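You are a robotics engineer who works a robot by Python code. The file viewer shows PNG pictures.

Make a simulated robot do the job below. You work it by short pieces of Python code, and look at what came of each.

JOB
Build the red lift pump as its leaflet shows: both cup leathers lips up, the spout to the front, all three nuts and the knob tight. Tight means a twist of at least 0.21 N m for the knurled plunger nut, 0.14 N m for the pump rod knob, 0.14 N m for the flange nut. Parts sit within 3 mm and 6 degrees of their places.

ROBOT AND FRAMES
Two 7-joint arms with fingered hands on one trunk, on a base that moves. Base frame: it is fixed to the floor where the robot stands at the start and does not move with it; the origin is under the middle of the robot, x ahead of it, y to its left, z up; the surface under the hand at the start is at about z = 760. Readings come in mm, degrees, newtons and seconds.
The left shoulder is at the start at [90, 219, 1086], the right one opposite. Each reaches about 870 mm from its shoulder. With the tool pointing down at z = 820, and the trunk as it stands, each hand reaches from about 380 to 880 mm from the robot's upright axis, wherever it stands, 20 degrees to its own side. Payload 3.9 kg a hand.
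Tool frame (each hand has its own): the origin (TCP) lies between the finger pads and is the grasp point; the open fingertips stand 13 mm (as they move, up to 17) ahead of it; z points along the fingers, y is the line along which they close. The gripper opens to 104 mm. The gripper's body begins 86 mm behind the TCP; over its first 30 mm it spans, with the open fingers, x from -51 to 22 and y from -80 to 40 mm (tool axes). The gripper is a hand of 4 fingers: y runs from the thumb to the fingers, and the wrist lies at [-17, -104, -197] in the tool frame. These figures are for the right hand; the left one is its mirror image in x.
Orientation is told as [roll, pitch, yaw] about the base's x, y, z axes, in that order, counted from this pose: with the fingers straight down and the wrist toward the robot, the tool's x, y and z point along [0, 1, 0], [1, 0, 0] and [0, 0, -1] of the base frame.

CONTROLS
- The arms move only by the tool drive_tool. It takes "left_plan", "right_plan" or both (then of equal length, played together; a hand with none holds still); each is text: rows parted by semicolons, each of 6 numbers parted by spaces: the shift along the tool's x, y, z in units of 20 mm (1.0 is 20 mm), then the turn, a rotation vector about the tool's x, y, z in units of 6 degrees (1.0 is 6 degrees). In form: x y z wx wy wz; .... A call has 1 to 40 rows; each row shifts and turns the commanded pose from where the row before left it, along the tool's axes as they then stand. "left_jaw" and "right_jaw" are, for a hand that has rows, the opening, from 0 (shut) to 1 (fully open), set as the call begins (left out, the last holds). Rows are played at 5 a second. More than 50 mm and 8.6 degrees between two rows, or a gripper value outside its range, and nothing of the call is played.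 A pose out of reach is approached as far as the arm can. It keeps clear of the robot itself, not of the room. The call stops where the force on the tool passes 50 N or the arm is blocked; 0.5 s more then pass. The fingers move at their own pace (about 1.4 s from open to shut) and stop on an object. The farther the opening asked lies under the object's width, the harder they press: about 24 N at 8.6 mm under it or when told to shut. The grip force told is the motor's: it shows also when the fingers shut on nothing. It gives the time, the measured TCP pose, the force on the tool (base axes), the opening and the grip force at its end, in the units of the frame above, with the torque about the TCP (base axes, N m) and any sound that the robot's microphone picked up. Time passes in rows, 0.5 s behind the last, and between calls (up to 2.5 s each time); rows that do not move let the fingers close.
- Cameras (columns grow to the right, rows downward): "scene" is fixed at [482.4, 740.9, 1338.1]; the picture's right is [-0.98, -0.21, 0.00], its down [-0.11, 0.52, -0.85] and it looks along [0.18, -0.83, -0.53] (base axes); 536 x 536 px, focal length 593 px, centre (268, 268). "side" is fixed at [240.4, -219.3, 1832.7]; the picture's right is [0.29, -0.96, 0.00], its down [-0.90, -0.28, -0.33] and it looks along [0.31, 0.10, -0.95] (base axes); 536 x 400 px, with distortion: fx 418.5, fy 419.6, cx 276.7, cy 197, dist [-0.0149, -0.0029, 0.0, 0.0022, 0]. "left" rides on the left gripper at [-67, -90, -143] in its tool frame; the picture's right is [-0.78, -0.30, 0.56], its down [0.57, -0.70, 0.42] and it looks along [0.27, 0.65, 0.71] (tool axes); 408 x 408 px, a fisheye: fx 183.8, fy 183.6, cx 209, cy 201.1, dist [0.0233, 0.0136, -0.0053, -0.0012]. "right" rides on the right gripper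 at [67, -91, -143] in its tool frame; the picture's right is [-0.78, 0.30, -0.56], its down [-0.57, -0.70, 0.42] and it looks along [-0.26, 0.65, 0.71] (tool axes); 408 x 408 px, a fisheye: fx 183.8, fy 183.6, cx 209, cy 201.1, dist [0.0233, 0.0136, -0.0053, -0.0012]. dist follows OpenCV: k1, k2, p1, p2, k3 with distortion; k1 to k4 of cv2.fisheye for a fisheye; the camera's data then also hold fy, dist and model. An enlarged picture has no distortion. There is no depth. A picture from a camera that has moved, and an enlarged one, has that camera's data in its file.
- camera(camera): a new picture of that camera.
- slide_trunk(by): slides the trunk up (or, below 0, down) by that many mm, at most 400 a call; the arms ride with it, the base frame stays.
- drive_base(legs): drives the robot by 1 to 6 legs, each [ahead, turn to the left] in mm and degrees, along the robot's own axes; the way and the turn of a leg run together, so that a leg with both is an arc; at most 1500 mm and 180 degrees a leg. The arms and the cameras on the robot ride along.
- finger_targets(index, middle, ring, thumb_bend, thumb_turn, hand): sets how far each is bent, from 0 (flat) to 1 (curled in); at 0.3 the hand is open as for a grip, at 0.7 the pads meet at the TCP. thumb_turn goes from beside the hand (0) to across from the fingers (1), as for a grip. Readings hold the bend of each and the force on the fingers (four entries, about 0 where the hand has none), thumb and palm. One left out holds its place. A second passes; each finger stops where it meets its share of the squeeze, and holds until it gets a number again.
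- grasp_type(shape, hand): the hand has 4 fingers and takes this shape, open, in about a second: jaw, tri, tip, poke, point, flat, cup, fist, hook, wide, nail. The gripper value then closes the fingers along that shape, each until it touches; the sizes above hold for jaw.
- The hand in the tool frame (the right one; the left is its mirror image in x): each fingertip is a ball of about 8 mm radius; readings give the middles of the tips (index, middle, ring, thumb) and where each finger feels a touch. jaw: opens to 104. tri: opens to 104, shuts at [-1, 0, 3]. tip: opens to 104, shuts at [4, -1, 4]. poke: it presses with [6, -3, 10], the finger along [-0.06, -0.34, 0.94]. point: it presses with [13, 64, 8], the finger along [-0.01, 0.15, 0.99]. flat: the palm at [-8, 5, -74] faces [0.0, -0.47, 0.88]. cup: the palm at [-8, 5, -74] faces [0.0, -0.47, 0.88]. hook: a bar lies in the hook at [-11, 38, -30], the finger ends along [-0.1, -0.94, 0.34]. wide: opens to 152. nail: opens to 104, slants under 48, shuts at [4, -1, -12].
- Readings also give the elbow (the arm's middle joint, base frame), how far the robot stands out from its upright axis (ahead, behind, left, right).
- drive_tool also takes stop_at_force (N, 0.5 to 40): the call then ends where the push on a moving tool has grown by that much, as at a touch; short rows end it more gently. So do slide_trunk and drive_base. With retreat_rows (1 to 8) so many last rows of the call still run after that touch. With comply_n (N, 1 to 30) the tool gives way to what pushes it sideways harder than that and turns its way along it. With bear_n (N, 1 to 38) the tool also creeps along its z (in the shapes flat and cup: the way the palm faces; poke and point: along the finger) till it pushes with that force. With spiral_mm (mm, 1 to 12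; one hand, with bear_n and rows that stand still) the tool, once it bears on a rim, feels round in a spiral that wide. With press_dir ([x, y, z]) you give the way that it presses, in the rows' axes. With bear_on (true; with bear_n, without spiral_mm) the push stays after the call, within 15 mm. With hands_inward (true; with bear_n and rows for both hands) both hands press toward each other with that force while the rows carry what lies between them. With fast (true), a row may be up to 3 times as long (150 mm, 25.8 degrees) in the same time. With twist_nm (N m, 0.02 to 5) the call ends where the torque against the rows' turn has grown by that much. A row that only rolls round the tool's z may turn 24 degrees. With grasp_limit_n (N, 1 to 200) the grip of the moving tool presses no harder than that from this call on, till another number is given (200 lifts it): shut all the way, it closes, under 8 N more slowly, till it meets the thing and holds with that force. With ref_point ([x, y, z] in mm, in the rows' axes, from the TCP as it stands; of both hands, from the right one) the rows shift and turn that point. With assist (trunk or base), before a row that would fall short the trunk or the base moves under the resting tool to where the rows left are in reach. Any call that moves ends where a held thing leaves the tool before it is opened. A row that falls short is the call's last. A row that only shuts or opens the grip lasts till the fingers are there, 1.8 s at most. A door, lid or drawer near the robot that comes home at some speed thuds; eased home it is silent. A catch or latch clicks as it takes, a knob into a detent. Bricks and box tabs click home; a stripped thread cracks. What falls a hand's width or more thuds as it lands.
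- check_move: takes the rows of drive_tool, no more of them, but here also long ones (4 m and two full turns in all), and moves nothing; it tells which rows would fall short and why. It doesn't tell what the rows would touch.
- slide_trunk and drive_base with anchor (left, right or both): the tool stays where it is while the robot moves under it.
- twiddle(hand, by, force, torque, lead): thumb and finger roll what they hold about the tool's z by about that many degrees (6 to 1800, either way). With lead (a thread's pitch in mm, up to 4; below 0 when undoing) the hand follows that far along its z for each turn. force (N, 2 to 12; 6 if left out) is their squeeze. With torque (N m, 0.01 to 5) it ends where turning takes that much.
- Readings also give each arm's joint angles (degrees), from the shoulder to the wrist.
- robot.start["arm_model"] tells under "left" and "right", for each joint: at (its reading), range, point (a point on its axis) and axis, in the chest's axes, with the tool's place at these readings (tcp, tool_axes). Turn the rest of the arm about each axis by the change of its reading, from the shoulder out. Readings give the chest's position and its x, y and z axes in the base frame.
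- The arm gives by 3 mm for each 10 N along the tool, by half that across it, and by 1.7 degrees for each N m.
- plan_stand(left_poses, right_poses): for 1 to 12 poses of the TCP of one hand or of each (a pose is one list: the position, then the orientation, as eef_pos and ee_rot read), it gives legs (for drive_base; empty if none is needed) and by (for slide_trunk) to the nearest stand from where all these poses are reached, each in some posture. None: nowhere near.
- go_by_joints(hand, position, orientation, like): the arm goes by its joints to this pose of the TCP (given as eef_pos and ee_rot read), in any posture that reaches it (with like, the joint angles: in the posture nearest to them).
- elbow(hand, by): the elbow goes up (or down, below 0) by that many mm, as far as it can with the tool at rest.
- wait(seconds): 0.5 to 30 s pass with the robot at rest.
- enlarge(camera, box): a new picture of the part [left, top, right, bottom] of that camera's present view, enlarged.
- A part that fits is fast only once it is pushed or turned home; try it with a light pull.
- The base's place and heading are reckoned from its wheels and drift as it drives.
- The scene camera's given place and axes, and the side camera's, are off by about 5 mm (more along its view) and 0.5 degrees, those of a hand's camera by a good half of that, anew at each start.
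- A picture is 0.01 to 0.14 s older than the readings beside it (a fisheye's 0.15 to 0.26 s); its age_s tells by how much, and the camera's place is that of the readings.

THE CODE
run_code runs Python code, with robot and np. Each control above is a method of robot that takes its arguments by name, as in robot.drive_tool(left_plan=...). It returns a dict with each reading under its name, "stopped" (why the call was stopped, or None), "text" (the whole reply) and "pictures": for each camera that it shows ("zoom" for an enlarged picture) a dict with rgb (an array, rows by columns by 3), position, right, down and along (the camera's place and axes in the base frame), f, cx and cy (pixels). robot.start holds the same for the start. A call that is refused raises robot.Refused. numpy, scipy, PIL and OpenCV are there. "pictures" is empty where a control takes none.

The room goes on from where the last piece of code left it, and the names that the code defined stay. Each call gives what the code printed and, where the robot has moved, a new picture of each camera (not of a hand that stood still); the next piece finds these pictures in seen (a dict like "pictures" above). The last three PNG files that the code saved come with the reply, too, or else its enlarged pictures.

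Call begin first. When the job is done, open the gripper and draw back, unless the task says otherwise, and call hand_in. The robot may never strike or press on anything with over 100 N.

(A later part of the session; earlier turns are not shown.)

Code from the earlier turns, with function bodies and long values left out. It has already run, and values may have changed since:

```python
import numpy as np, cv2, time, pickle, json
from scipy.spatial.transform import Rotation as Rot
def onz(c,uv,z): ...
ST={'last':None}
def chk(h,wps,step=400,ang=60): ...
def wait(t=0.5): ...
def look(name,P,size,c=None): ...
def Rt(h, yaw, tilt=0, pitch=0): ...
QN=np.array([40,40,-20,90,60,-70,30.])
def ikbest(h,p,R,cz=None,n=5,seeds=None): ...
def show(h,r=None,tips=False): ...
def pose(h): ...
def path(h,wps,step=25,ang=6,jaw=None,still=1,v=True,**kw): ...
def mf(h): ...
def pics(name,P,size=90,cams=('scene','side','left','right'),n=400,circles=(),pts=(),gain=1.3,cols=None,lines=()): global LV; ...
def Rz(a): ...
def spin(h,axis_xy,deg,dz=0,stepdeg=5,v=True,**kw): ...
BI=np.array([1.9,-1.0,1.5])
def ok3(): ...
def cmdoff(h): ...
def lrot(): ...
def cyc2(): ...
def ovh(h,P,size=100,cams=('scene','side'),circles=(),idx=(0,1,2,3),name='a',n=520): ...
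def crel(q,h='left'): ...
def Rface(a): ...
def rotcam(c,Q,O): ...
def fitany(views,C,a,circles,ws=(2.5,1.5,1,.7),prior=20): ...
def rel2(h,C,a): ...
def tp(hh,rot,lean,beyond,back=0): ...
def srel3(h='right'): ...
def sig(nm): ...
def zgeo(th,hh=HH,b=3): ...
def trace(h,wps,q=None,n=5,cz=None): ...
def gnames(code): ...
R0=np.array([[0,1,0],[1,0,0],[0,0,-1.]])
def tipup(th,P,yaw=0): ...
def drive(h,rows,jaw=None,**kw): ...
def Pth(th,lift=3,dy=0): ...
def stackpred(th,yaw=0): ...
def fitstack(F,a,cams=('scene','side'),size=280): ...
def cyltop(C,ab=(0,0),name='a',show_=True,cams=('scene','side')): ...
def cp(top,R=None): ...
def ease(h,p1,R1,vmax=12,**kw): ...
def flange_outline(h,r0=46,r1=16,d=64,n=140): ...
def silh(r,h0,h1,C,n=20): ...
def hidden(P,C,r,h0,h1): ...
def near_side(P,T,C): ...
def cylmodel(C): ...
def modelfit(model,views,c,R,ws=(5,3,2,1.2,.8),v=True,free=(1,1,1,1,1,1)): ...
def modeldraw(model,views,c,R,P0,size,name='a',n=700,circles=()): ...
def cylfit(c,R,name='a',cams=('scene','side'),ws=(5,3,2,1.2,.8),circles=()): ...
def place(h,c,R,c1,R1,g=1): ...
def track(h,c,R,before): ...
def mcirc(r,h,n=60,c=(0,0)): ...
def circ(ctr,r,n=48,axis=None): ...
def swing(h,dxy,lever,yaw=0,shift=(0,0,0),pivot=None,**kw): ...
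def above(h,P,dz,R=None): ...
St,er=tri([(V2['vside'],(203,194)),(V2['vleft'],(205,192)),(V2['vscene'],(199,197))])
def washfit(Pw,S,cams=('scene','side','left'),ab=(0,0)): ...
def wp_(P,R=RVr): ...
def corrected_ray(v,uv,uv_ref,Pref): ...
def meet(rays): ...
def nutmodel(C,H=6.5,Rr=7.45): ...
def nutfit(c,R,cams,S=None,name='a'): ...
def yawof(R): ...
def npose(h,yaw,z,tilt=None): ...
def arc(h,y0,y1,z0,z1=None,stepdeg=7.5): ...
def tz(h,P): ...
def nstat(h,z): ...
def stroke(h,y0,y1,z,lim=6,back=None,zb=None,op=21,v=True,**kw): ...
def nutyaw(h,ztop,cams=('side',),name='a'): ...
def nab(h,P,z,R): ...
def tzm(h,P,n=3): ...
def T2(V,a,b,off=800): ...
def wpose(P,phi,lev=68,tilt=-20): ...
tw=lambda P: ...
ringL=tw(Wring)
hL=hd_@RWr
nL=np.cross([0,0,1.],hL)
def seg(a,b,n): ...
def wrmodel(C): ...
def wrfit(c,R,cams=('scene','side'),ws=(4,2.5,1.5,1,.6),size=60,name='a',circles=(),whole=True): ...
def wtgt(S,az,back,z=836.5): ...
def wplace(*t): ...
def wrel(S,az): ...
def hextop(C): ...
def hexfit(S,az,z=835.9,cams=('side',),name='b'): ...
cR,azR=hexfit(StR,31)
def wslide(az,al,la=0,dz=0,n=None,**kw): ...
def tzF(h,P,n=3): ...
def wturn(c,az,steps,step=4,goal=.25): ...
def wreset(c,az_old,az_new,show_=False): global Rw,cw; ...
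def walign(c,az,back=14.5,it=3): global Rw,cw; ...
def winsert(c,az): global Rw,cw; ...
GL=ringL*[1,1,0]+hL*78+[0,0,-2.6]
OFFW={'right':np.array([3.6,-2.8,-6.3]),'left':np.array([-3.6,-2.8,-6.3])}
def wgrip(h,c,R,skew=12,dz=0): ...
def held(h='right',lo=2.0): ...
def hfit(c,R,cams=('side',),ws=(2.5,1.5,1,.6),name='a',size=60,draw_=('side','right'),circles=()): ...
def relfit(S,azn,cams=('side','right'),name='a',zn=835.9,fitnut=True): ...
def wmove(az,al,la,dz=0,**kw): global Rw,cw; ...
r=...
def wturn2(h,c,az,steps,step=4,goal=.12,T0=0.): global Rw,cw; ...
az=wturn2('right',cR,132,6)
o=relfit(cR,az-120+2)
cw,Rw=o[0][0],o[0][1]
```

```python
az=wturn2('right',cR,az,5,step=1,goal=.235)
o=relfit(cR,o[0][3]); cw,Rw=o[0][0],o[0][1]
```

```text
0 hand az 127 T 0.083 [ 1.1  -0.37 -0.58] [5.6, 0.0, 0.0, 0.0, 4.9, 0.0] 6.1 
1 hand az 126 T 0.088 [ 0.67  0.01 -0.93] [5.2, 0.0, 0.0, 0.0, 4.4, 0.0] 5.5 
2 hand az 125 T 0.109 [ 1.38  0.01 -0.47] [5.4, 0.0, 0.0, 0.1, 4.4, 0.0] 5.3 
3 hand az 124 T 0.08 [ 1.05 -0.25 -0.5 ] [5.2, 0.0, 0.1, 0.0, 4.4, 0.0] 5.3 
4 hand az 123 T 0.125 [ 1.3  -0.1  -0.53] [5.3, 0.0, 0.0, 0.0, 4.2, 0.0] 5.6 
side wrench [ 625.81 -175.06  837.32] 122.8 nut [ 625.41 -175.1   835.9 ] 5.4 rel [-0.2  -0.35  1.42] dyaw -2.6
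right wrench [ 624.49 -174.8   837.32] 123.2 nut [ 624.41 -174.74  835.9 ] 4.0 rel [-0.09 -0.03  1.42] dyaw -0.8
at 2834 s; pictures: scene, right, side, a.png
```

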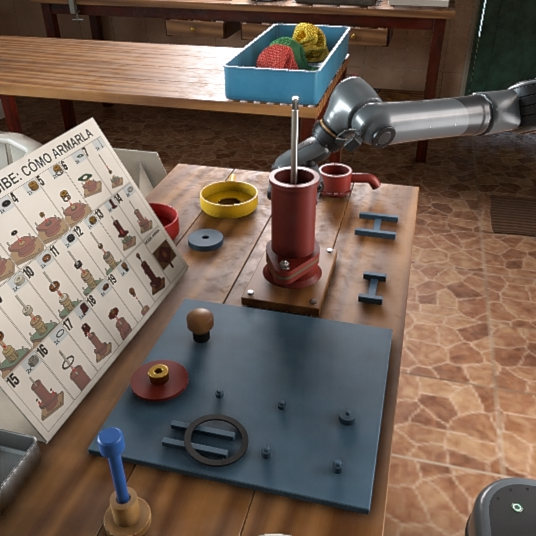

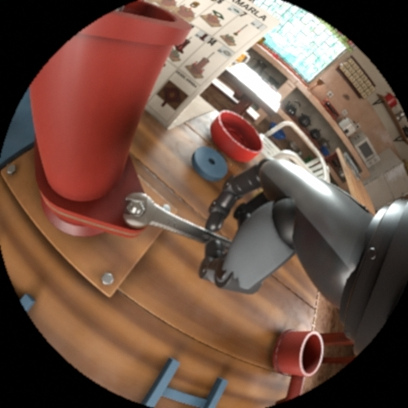

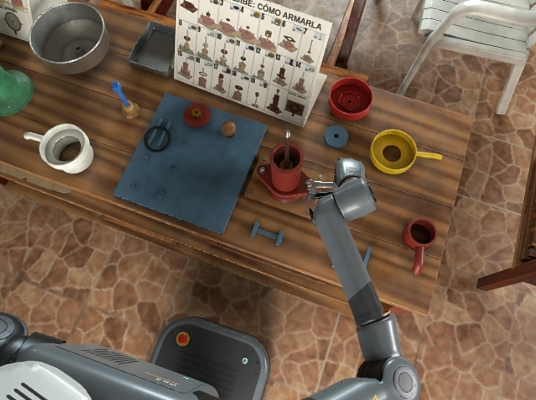

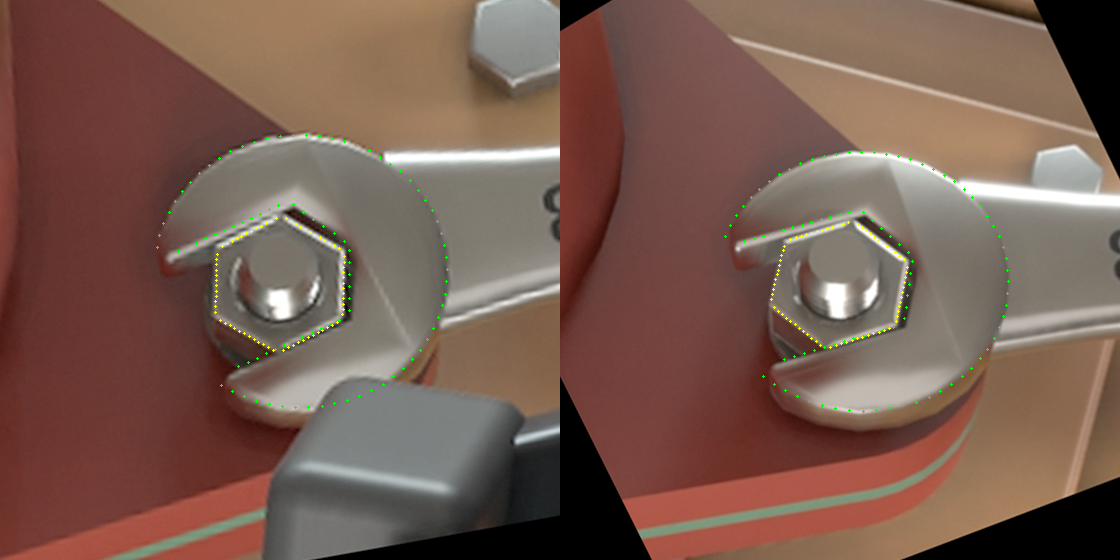

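```python
az=wturn2('right',cR,az,5,step=3,goal=.235)
o=relfit(cR,az-120+2,cams=('right',)); print(ST['last']['right_fingertips'])
```

```text
0 hand az 120 T 0.14 [ 1.89  0.12 -0.74] [5.5, 0.1, 0.0, 0.0, 4.1, 0.0] 5.7 
1 hand az 117 T 0.141 [ 1.41  0.36 -0.7 ] [5.4, 0.1, 0.0, 0.0, 4.3, 0.0] 5.7 
2 hand az 114 T 0.153 [ 1.9   0.71 -0.7 ] [5.3, 0.0, 0.0, 0.0, 4.1, 0.0] 5.7 
3 hand az 111 T 0.182 [ 2.09  0.46 -0.78] [5.5, 0.0, 0.0, 0.0, 3.9, 0.1] 5.7 
4 hand az 108 T 0.172 [ 2.28  1.1  -0.72] [6.2, 0.0, 0.1, 0.1, 4.2, 0.0] 6.1 
right wrench [ 625.11 -176.28  837.63] 108.2 nut [ 625.01 -176.23  835.9 ] -9.3 rel [-0.08 -0.08  1.73] dyaw -2.4
[[7.7, 8.6, -10.6], [-11.0, -2.4, -56.9], [-29.7, -3.9, -65.4], [0.2, -13.7, -12.0]]
at 2847 s; pictures: scene, right, side, a.png
```

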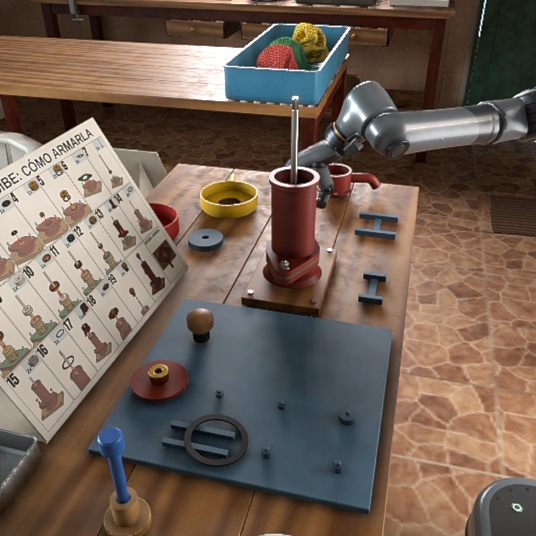

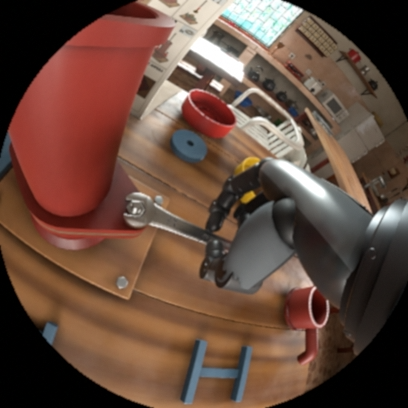

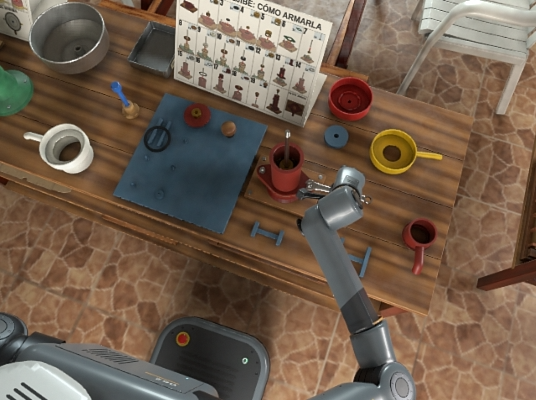

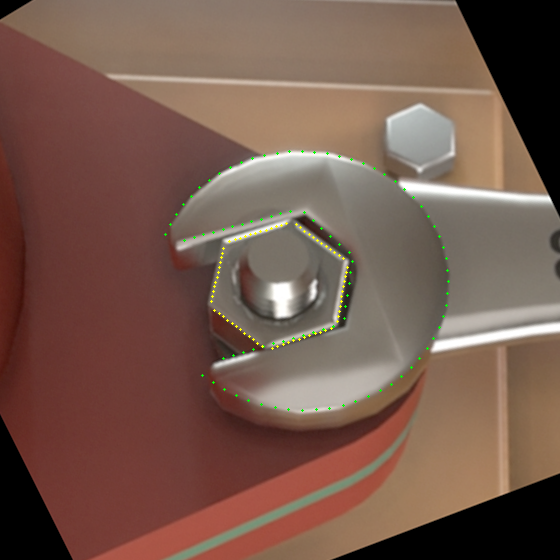

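```python
az=wturn2('right',cR,az,5,step=3,goal=.255)
o=relfit(cR,az-120+2.5,cams=('right',)); print(ST['last']['right_fingertips'], tzF('right',np.r_[cR[:2],833],n=5))
```

```text
0 hand az 105 T 0.191 [ 2.46  1.04 -0.93] [6.1, 0.1, 0.0, 0.0, 4.2, 0.0] 6.1 
1 hand az 102 T 0.195 [ 2.62 -0.33 -0.76] [6.4, 0.2, 0.0, 0.0, 4.0, 0.0] 6.1 
2 hand az 99 T 0.202 [ 2.63 -0.1  -0.7 ] [6.0, 0.0, 0.0, 0.1, 3.9, 0.0] 6.0 
3 hand az 96 T 0.169 [ 2.19 -0.42 -0.69] [5.7, 0.0, 0.1, 0.0, 4.2, 0.0] 6.1 
4 hand az 93 T 0.162 [ 2.15 -0.42 -0.76] [6.0, 0.1, 0.0, 0.0, 4.3, 0.1] 6.3 
right wrench [ 625.04 -175.21  837.32] 93.1 nut [ 624.91 -175.2   835.9 ] -24.9 rel [-0.02 -0.13  1.42] dyaw -2.1
[[7.7, 8.6, -10.6], [-11.0, -2.4, -56.9], [-29.7, -3.9, -65.4], [0.8, -15.4, -12.6]] (0.104, array([ 1.46, -0.82, -0.71]))
at 2863 s; pictures: scene, right, side, a.png
```

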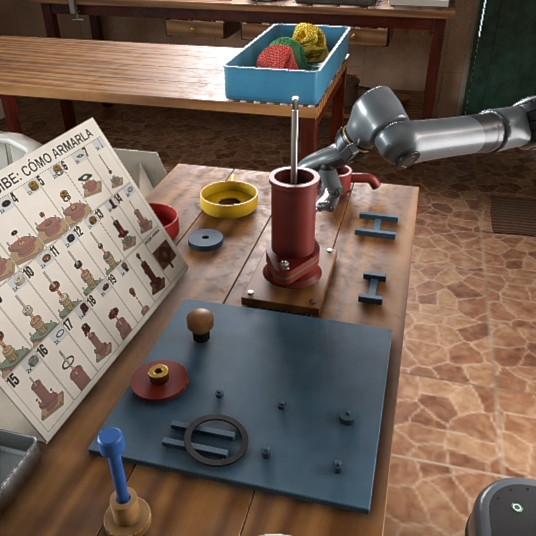

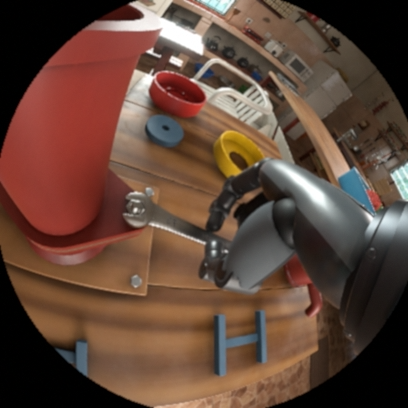

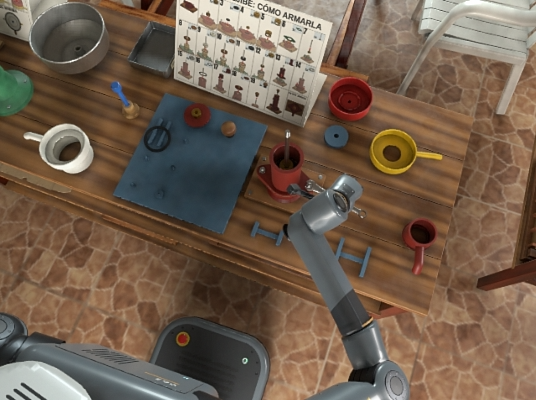

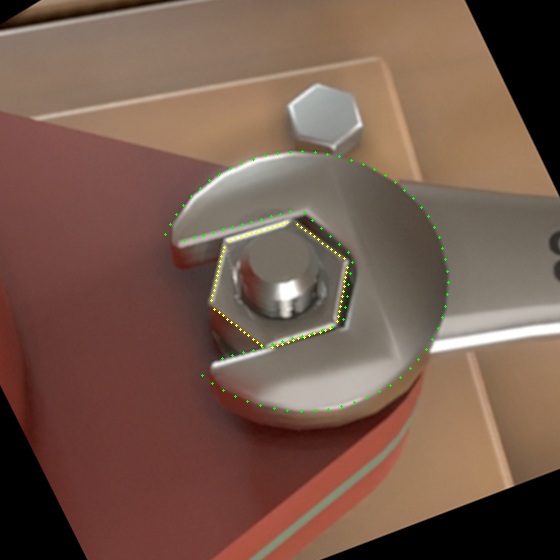

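```python
P=np.r_[cR[:2],833]
for k in range(3):
    bf=pose('right')
    r=spin('right',cR[:2]-BI[:2],-2,stepdeg=.5,v=False,still=0,stop_at_force=6); az-=2
    cw,Rw=track('right',cw,Rw,bf)
    print(az,tz('right',P),r['right_contact_force'],r['right_finger forces'],r['stopped'],[ (tz('right',P) if wait(.5) is None or 1 else 0) for i in range(3)])
print(r['text'])
o=relfit(cR,az-120+2.5,cams=('right',))
```

```text
91 0.118 [3.8, 0.5, 0.0] [6.9, 0.0, 0.0, 0.0, 3.8, 0.0] None [0.185, 0.15, 0.151]
89 0.169 [2.8, 1.9, -0.2] [6.7, 0.0, 0.0, 0.0, 3.9, 0.0] None [0.17, 0.123, 0.136]
87 0.111 [4.2, -1.5, -1.2] [7.5, 0.1, 0.0, 0.0, 4.0, 0.0] None [0.206, 0.197, 0.115]
clock: 2869.0
left_eef_pos: [333.4, 739.2, 921.3]
left_ee_rot: [0.1, -0.3, 59.6]
left_contact_force: [0.7, -0.4, -0.1]
left_torque: [-0.01, 0.03, -0.01]
left_gripper_width: 22.2
left_finger_force: 0.1
left_shape: nail
left_bend: [0.72, 0.93, 0.95, 0.5, 1.0]
left_finger forces: [0.1, 0.1, 0.0, 0.0, 0.0, 0.0]
left_fingertips: [[-9.0, 18.7, -11.5], [11.0, -4.0, -46.8], [30.1, -7.1, -53.8], [0.3, -19.2, -12.2]]
left_joint angles: [37.5, 132.4, -84.1, 106.6, 74.3, -25.2, 73.1]
left_elbow: [25.1, 460.0, 1288.6]
right_eef_pos: [602.1, -249.7, 827.7]
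right_ee_rot: [2.2, 0.6, -29.6]
right_contact_force: [4.2, -1.5, -1.2]
right_torque: [0.01, -0.01, -0.02]
right_gripper_width: 6.3
right_finger_force: 5.9
right_shape: nail
right_bend: [0.74, 1.0, 1.0, 0.5, 1.0]
right_finger forces: [7.5, 0.1, 0.0, 0.0, 4.0, 0.0]
right_fingertips: [[7.7, 8.6, -10.6], [-11.0, -2.4, -56.9], [-29.7, -3.9, -65.4], [1.2, -14.6, -12.9]]
right_touch: [[3.2, 4.8, -4.6], -, -, [-0.8, -7.0, -5.1]]
right_joint angles: [27.3, 48.1, -36.9, 109.4, 20.4, -86.6, 76.2]
right_elbow: [217.2, -414.8, 963.8]
right joints allow a turn about the tool's z of: [90.0, -230.0]
trunk travel left (down, up): [-580.0, 360.0]
robot x, y, heading: [-0.8, -0.2, -0.2]
stands out: [659.0, 235.0, 794.0, 494.0]
chest position: [1.3, -1.0, 1127.4]
chest axes: [[1.0, -0.002, -0.0007], [0.002, 1.0, 0.0001], [0.0007, -0.0001, 1.0]]
stops so far: 2, the hardest at 79 N
right wrench [ 626.54 -176.96  837.41] 86.6 nut [ 626.35 -176.88  835.9 ] -31.9 rel [-0.07 -0.19  1.51] dyaw -1.6
at 2871 s; pictures: scene, right, side, a.png
```

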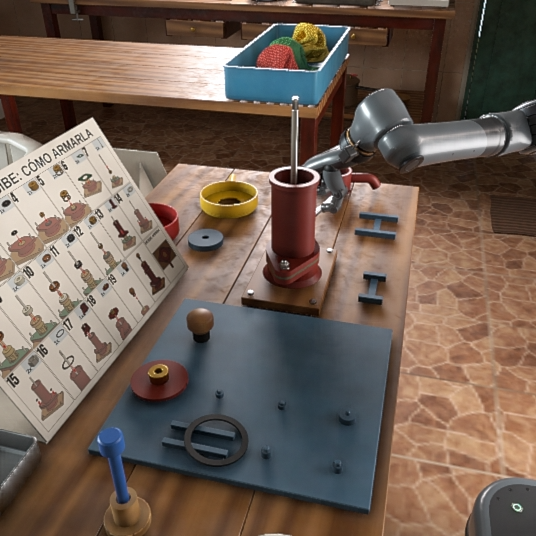

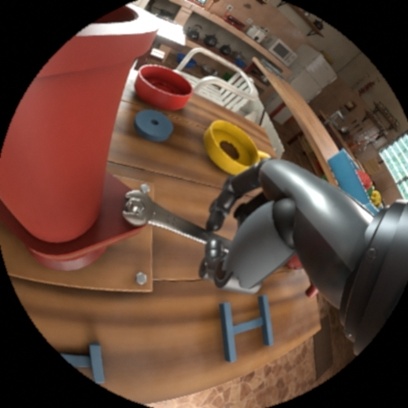

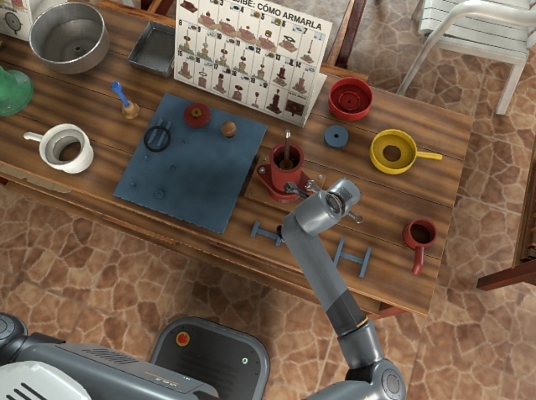

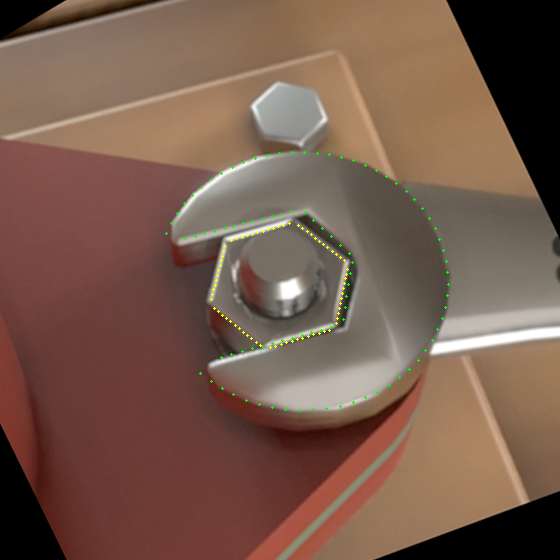

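```python
bf=pose('right')
r=spin('right',cR[:2]-BI[:2],1.5,stepdeg=.5,v=False,still=3,stop_at_force=4); az+=1.5
cw,Rw=track('right',cw,Rw,bf); wait(1); print(mf('right'),ST['last']['right_finger forces'])
r=wmove(88,-8,0,.2,still=2,stop_at_force=2.5); print(r['stopped'],mf('right'))
if not r['stopped']:
    r=wmove(88,-20,0,1,n=8,still=3,stop_at_force=2.5); print(r['stopped'],mf('right'))
o=relfit(cR,-31.9,cams=('side','right'))
```

```text
[0.5, -0.08, -0.9] [5.3, 0.0, 0.0, 0.0, 5.0, 0.0]
None [0.45, 0.03, 0.0]
  >> stopped in row 9 (right hand): the held thing left the tool; the commanded pose is now the measured one
Traceback (most recent call last):
  File "code444", line 6, in <module>
    r=wmove(88,-20,0,1,n=8,still=3,stop_at_force=2.5); print(r['stopped'],mf('right'))
  File "code437", line 4, in wmove
    bf=pose('right'); r=wslide(az,al,la,dz,**kw); cw,Rw=track('right',cw,Rw,bf); assert held(),'wrench lost'; return r
                                                                                        ~~~~^^
AssertionError: wrench lost
at 2878 s; pictures: scene, right, side
```

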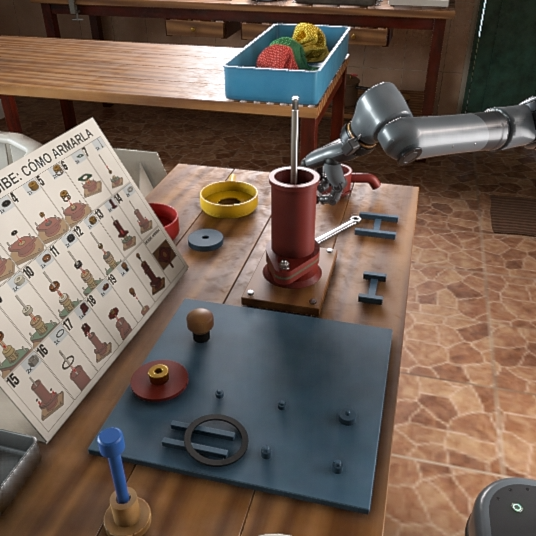

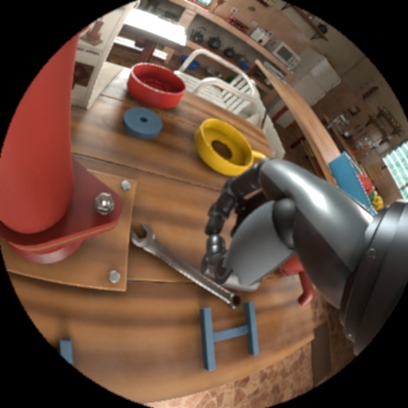

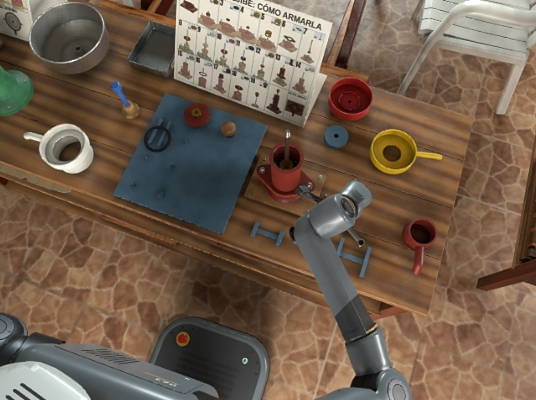

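```python
print([l for l in ST['last']['text'].split('\n') if 'sound' in l.lower() or 'hear' in l.lower() or 'stop' in l.lower()])
show('right',tips=True)
p,R=pose('right')
w_=[(p+[0,-25,25],R),(p+[20,-110,90],R)]
t_=chk('right',w_); assert 'every row' in t_,t_
path('right',w_,step=12,still=2)
L=pics('a',(580,-280,770),200,cams=('scene','side','right'),n=600)
```

```text
['stops so far: 2, the hardest at 79 N', 'stopped in row 9 (right hand): the held thing left the tool; the commanded pose is now the measured one']
r t=2877.5 p=[604.3, -274.5, 828.7] rpy=[2.2, 0.5, -27.8] F=[0.2, 0.8, 0.9] T=[-0.01, -0.01, -0.01] w=0.1 g=4.6 ff=[0.0, 0.0, 0.0, 0.0, 0.1, 0.1] j6:32 STOP=stopped in row 9 (right hand): the held thing left the tool; the commanded pose is now the measured one
   tips=[[7.9, 3.9, -12.4], [-10.8, -3.4, -46.1], [-29.3, -7.5, -54.4], [-0.1, -7.8, -13.2]] bend=[0.76, 0.93, 0.95, 0.55, 1.0]
r t=2880.7 p=[624.3, -384.0, 919.2] rpy=[2.2, 0.5, -27.8] F=[0.7, 0.4, -0.7] T=[0.02, 0.05, -0.02] w=0.1 g=5.5 ff=[0.0, 0.0, 0.0, 0.1, 0.0, 0.1] j6:33
at 2881 s; pictures: scene, right, side, a.png
```

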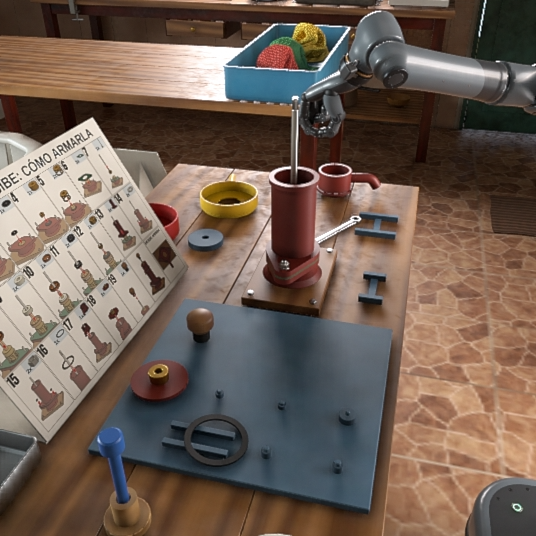

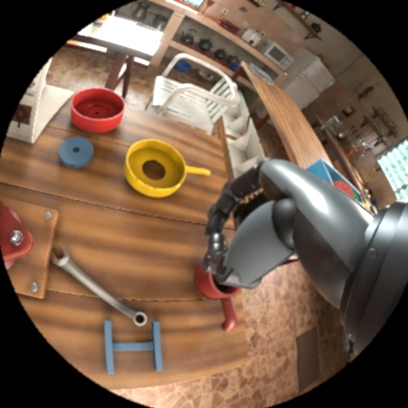

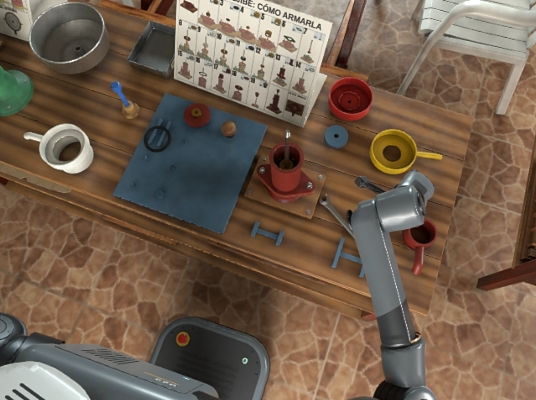

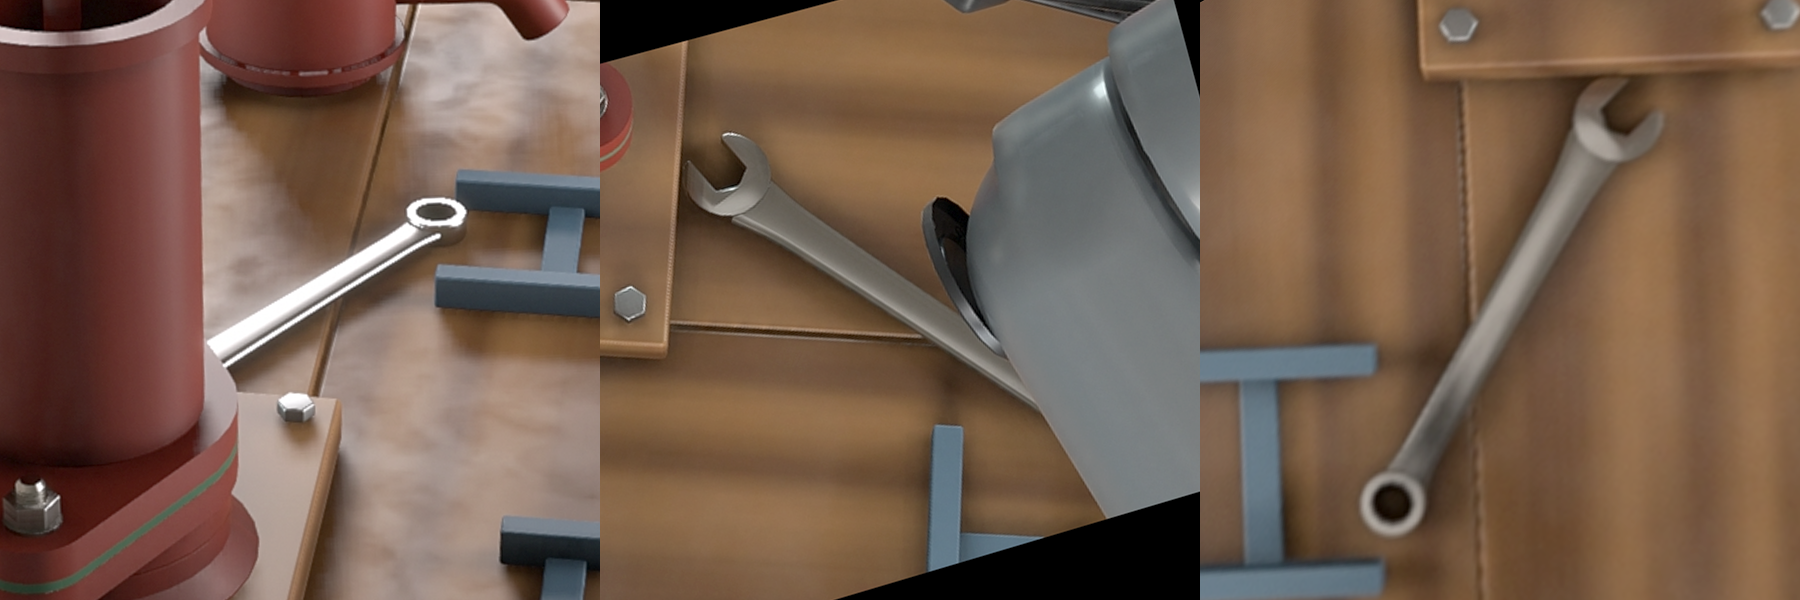

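```python
def Rsup(psi,dip=0):
    z=np.array([np.cos(np.radians(psi)),np.sin(np.radians(psi)),0]); y=np.array([0,0,-1.]); x=np.cross(y,z)
    R=np.array([x,y,z]).T
    return R@Rot.from_rotvec([np.radians(-dip),0,0]).as_matrix()
print(Rsup(0,20).round(2))
print(robot.start['arm_model']['left'] if 0 else [ (j['range']) for j in robot.start['arm_model']['left']['joints']] if 'joints' in robot.start['arm_model']['left'] else robot.start['arm_model']['left'])
seeds=[QN,[20,30,0,90,0,-40,0],[30,40,0,80,-90,70,-90],[40,40,-30,80,90,-70,0],[40,40,0,80,-60,60,100],[40,60,-60,90,100,-40,-100],[40,60,-60,90,-100,40,100],[40,20,20,90,0,60,150],[40,20,20,90,0,-60,-150]]
for side,rs in ((+90,(200,180,160,140,120)),(-90,(130,110,90,70,50)),(180,(170,150,130,110,90,70))):
    for rho in rs:
        p_=np.r_[St[:2]+90*np.array([np.cos(np.radians(rho)),np.sin(np.radians(rho))]),835]
        o_=ikbest('left',p_,Rsup(rho+side),seeds=seeds)
        print(side,rho,[(round(m),q.round(0).tolist(),el.round(0).tolist()) for m,q,el in o_[:2]])
```

```text
[[ 0.   -0.34  0.94]
 [-1.    0.    0.  ]
 [ 0.   -0.94 -0.34]]
{'at': [73.36, 58.01, -31.77, 119.94, 69.38, -108.44, 64.58], 'range': [[-66.0, 170.0], [-23.0, 147.0], [-147.0, 147.0], [2.0, 144.0], [-164.0, 164.0], [-115.0, 115.0], [-172.0, 172.0]], 'point': [[69.8, 153.6, 0.1], [89.5, 218.8, 14.1], [152.4, 278.5, 12.9], [316.2, 400.2, 27.0], [358.2, 315.7, 89.3], [433.8, 143.6, 238.1], [466.9, 143.6, 194.2]], 'axis': [[0.0001, -0.9554, -0.2955], [0.2863, -0.2831, 0.9154], [-0.7251, -0.6885, 0.0138], [0.3818, -0.4186, -0.824], [-0.1347, 0.8568, -0.4977], [-0.7213, -0.4291, -0.5436], [-0.6019, 0.0, 0.7986]], 'slides': [False, False, False, False, False, False, False], 'tcp': [538.2, 126.8, 41.6], 'tool_axes': [[0.0, 1.0, 0.0], [1.0, 0.0, 0.0001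], [0.0001, 0.0, -1.0]]}
90 200 [(52, [27.0, 33.0, -40.0, 92.0, -106.0, 47.0, -40.0], [231.0, 351.0, 919.0]), (52, [27.0, 33.0, -40.0, 92.0, -106.0, 47.0, -41.0], [231.0, 351.0, 918.0])]
90 180 [(63, [40.0, 43.0, -55.0, 81.0, -70.0, 51.0, -74.0], [272.0, 378.0, 976.0]), (52, [31.0, 33.0, -37.0, 80.0, -87.0, 63.0, -71.0], [246.0, 348.0, 928.0])]
90 160 [(40, [47.0, 37.0, -54.0, 61.0, -63.0, 75.0, -96.0], [303.0, 343.0, 986.0]), (37, [42.0, 35.0, -40.0, 83.0, 103.0, -78.0, 107.0], [291.0, 344.0, 970.0])]
90 140 [(18, [60.0, 26.0, -49.0, 50.0, 112.0, -97.0, 80.0], [350.0, 276.0, 1024.0]), (17, [59.0, 25.0, -45.0, 50.0, 108.0, -98.0, 81.0], [347.0, 273.0, 1018.0])]
90 120 []
-90 130 [(28, [96.0, 9.0, -108.0, 71.0, -119.0, 87.0, 129.0], [373.0, 144.0, 1152.0]), (27, [96.0, 10.0, -108.0, 71.0, -120.0, 88.0, 129.0], [373.0, 146.0, 1150.0])]
-90 110 [(29, [95.0, 23.0, -108.0, 88.0, -135.0, 77.0, 123.0], [381.0, 209.0, 1166.0]), (28, [94.0, 23.0, -106.0, 88.0, -136.0, 78.0, 122.0], [382.0, 215.0, 1160.0])]
-90 90 [(42, [24.0, 19.0, -52.0, 99.0, -16.0, -70.0, -115.0], [213.0, 285.0, 880.0]), (41, [47.0, 37.0, -77.0, 103.0, -1.0, -72.0, -89.0], [296.0, 342.0, 975.0])]
-90 70 [(43, [35.0, 38.0, -60.0, 101.0, 4.0, -51.0, -120.0], [254.0, 360.0, 943.0]), (42, [54.0, 48.0, -83.0, 102.0, 5.0, -46.0, -96.0], [303.0, 380.0, 1025.0])]
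-90 50 [(54, [65.0, 50.0, -82.0, 80.0, -110.0, 16.0, 15.0], [327.0, 375.0, 1079.0]), (50, [62.0, 51.0, -90.0, 94.0, 16.0, -19.0, -111.0], [316.0, 384.0, 1063.0])]
180 170 [(36, [18.0, 17.0, -61.0, 108.0, -22.0, -73.0, -117.0], [179.0, 279.0, 863.0]), (32, [41.0, 31.0, -79.0, 112.0, -9.0, -77.0, -94.0], [275.0, 325.0, 940.0])]
180 150 [(25, [27.0, 43.0, -65.0, 119.0, -2.0, -52.0, -120.0], [215.0, 390.0, 935.0]), (25, [50.0, 53.0, -88.0, 119.0, -5.0, -49.0, -94.0], [282.0, 405.0, 1025.0])]
180 130 [(42, [17.0, 40.0, -30.0, 102.0, -120.0, 44.0, -21.0], [180.0, 390.0, 916.0]), (42, [20.0, 43.0, -34.0, 102.0, -119.0, 41.0, -18.0], [190.0, 402.0, 931.0])]
180 110 [(60, [37.0, 53.0, -54.0, 84.0, -68.0, 38.0, -65.0], [247.0, 419.0, 996.0]), (59, [24.0, 37.0, -28.0, 83.0, -92.0, 56.0, -61.0], [215.0, 376.0, 924.0])]
180 90 [(48, [45.0, 39.0, -48.0, 56.0, -63.0, 67.0, -90.0], [296.0, 356.0, 987.0]), (44, [40.0, 36.0, -32.0, 78.0, 97.0, -71.0, 114.0], [281.0, 353.0, 965.0])]
180 70 []
at 2881 s; pictures: none, as the robot has not moved
```

```python
MY=np.array([1,-1,1.])
def wrmodelM(C):
    P,T=wrmodel(C*MY); return P*MY,T*MY
ringM=ringL*MY; hM=hL*MY; GM=GL*MY
def wrfitM(c,R,cams=('scene','side'),ws=(4,2.5,1.5,1,.6),size=60,name='a',whole=True,free=(1,1,1,1,1,1),circles=()):
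    M=c+R@(ringM/2); Vs=[look(k,M,200) for k in cams]+[look(k,c,60) for k in cams]
    c,R=modelfit(wrmodelM,Vs,c,R,ws,free=free); n=len(cams)
    if whole: modeldraw(wrmodelM,Vs[:n],c,R,M,190,name='b',n=600)
    modeldraw(wrmodelM,Vs[n:],c,R,c,size,name=name,n=450,circles=circles); return c,R
J=onz(L['vside'],(728-600,174),772); Rg=onz(L['vscene'],(437,211),774); Rg2=onz(L['vright'],(1392-1200,503),774); J2=onz(L['vright'],(1618-1200,117),772)
print(J,J2,Rg,Rg2,np.linalg.norm(J-Rg))
rho=np.degrees(np.arctan2(*(Rg-J)[1::-1])); print(rho)
cw,Rw=wrfitM(np.r_[J[:2],772],Rz(rho-195.5),cams=('scene','side','right'))
```

```text
[ 622.69 -222.06  772.  ] [ 624.24 -222.6   772.  ] [ 537.88 -340.51  774.  ] [ 539.29 -343.28  774.  ] 145.6967546978865
-125.601974569925
fit c [ 626.62 -220.27  766.61] tilt(dx,dy deg) [-0.5  2.5] yaw 38.57 n 663 med 0.09
at 2881 s; pictures: b.png, a.png
```

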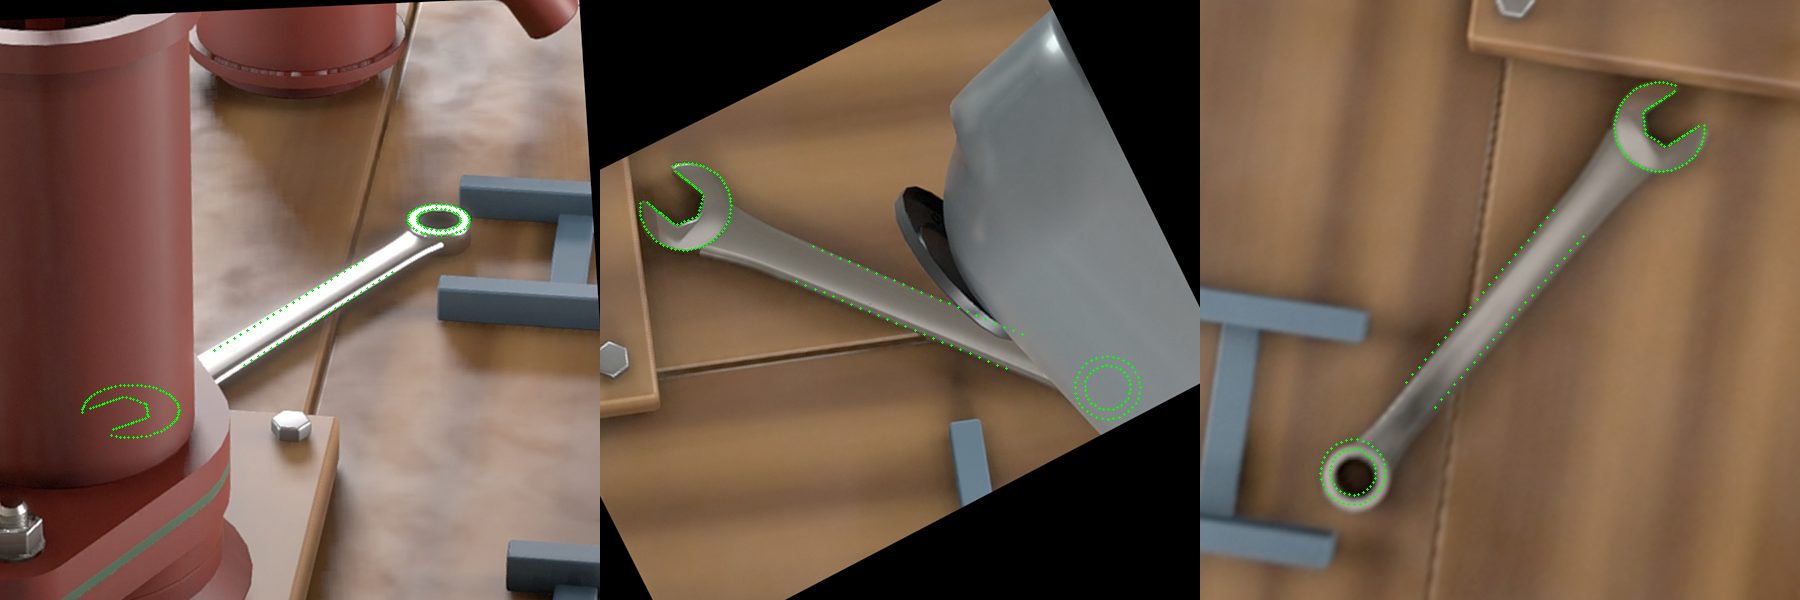

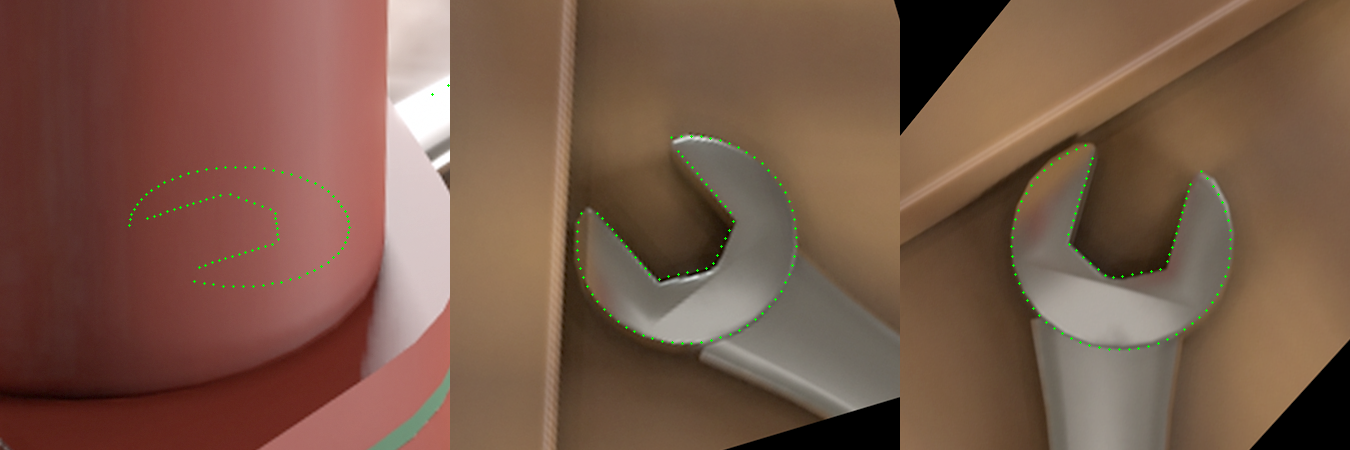

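```python
c0_=np.r_[J[:2],771.6]; R0w=Rot.from_rotvec(np.radians(0.3)*(Rz(38.8)@nL)).as_matrix()@Rz(38.8)
cw,Rw=wrfitM(c0_,Rz(38.8),cams=('scene','side'),free=(1,1,0,0,0,1),ws=(2.5,1.5,1,.6))
def wgrip2(h,c,R,sgn,d=79,skew=12,dz=0):
    s=1 if h=='right' else -1
    x=R@hM*s*sgn; x/=np.linalg.norm(x); z=-R[:,2]; A=np.array([x,np.cross(z,x),z]).T@Rot.from_rotvec([0,0,np.radians(skew*s)]).as_matrix()
    G=ringM*[1,1,0]+hM/np.linalg.norm(hM)*d+[0,0,-2.6+dz]
    return c+R@G-BI-A@OFFW[h],A
pg,Rg_=wgrip2('right',cw,Rw,-1); print(pg,yawof(Rg_@R0.T))
for yw in (yawof(Rg_@R0.T),120,100,85):
    o_=ikbest('right',pg,Rt('right',yw),seeds=seeds+[ST['last']['right_joint angles']])
    print(round(yw),[(round(m),q.round(0).tolist(),el.round(0).tolist()) for m,q,el in o_[:3]])
p,R=pose('right')
w_=[(np.array([600,-330,930.]),Rt('right',a)) for a in (0,40,80,110)]+[(pg+[0,0,100],Rg_),(pg,Rg_)]
print(chk('right',w_)); trace('right',w_)
```

```text
fit c [ 624.91 -220.1   771.6 ] tilt(dx,dy deg) [0. 0.] yaw 38.79 n 362 med 0.14
[ 580.82 -271.89  761.2 ] 133.26919633264617
133 [(19, [64.0, 42.0, -81.0, 30.0, -56.0, 96.0, 40.0], [336.0, -347.0, 1057.0]), (19, [61.0, 45.0, -61.0, 54.0, 111.0, -96.0, -116.0], [328.0, -363.0, 1058.0]), (19, [63.0, 42.0, -79.0, 29.0, -58.0, 96.0, 41.0], [336.0, -347.0, 1055.0])]
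120 [(29, [65.0, 49.0, -89.0, 39.0, -43.0, 86.0, 51.0], [324.0, -376.0, 1071.0]), (26, [59.0, 48.0, -74.0, 38.0, -57.0, 89.0, 53.0], [318.0, -375.0, 1053.0]), (25, [56.0, 49.0, -55.0, 61.0, 111.0, -90.0, -104.0], [309.0, -387.0, 1050.0])]
100 [(38, [52.0, 55.0, -65.0, 50.0, -57.0, 77.0, 72.0], [286.0, -412.0, 1046.0]), (36, [47.0, 55.0, -48.0, 72.0, 109.0, -79.0, -85.0], [276.0, -419.0, 1039.0]), (36, [50.0, 53.0, -59.0, 50.0, -62.0, 79.0, 73.0], [284.0, -409.0, 1037.0])]
85 [(48, [46.0, 59.0, -59.0, 59.0, -59.0, 67.0, 87.0], [261.0, -433.0, 1042.0]), (47, [42.0, 60.0, -46.0, 81.0, 106.0, -68.0, -70.0], [251.0, -440.0, 1038.0]), (42, [40.0, 55.0, -45.0, 58.0, -71.0, 73.0, 89.0], [254.0, -425.0, 1015.0])]
every row is in reach
right fingertips at the last pose, as now bent (base frame): [[574.0, -274.0, 773.0], [590.0, -266.0, 818.0], [605.0, -254.0, 825.0], [586.0, -277.0, 775.0]]
[ 600. -330.  930.] [array([ 38.,  85., -41., 116.,  61., -58.,  48.]), np.float64(0.0), np.float64(28.0), array([ 177., -497., 1128.])]
[ 600. -330.  930.] [array([ 36.,  80., -31., 103.,  94., -59., -14.]), np.float64(0.0), np.float64(41.0), array([ 188., -492., 1109.])]
[ 600. -330.  930.] [array([ 48.,  68., -32.,  81., 110., -85., -61.]), np.float64(0.0), np.float64(30.0), array([ 248., -458., 1092.])]
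[ 600. -330.  930.] [array([  67.,   62.,  -53.,   62.,  120., -100.,  -92.]), np.float64(0.0), np.float64(15.0), array([ 299., -420., 1130.])]
[ 581. -272.  861.] [array([  68.,   55.,  -64.,   65.,  120., -100., -108.]), np.float64(0.0), np.float64(15.0), array([ 321., -392., 1112.])]
[ 581. -272.  761.] [array([  61.,   45.,  -61.,   54.,  111.,  -96., -116.]), np.float64(0.0), np.float64(19.0), array([ 328., -363., 1058.])]
at 2881 s; pictures: scene, side, b.png, a.png
```

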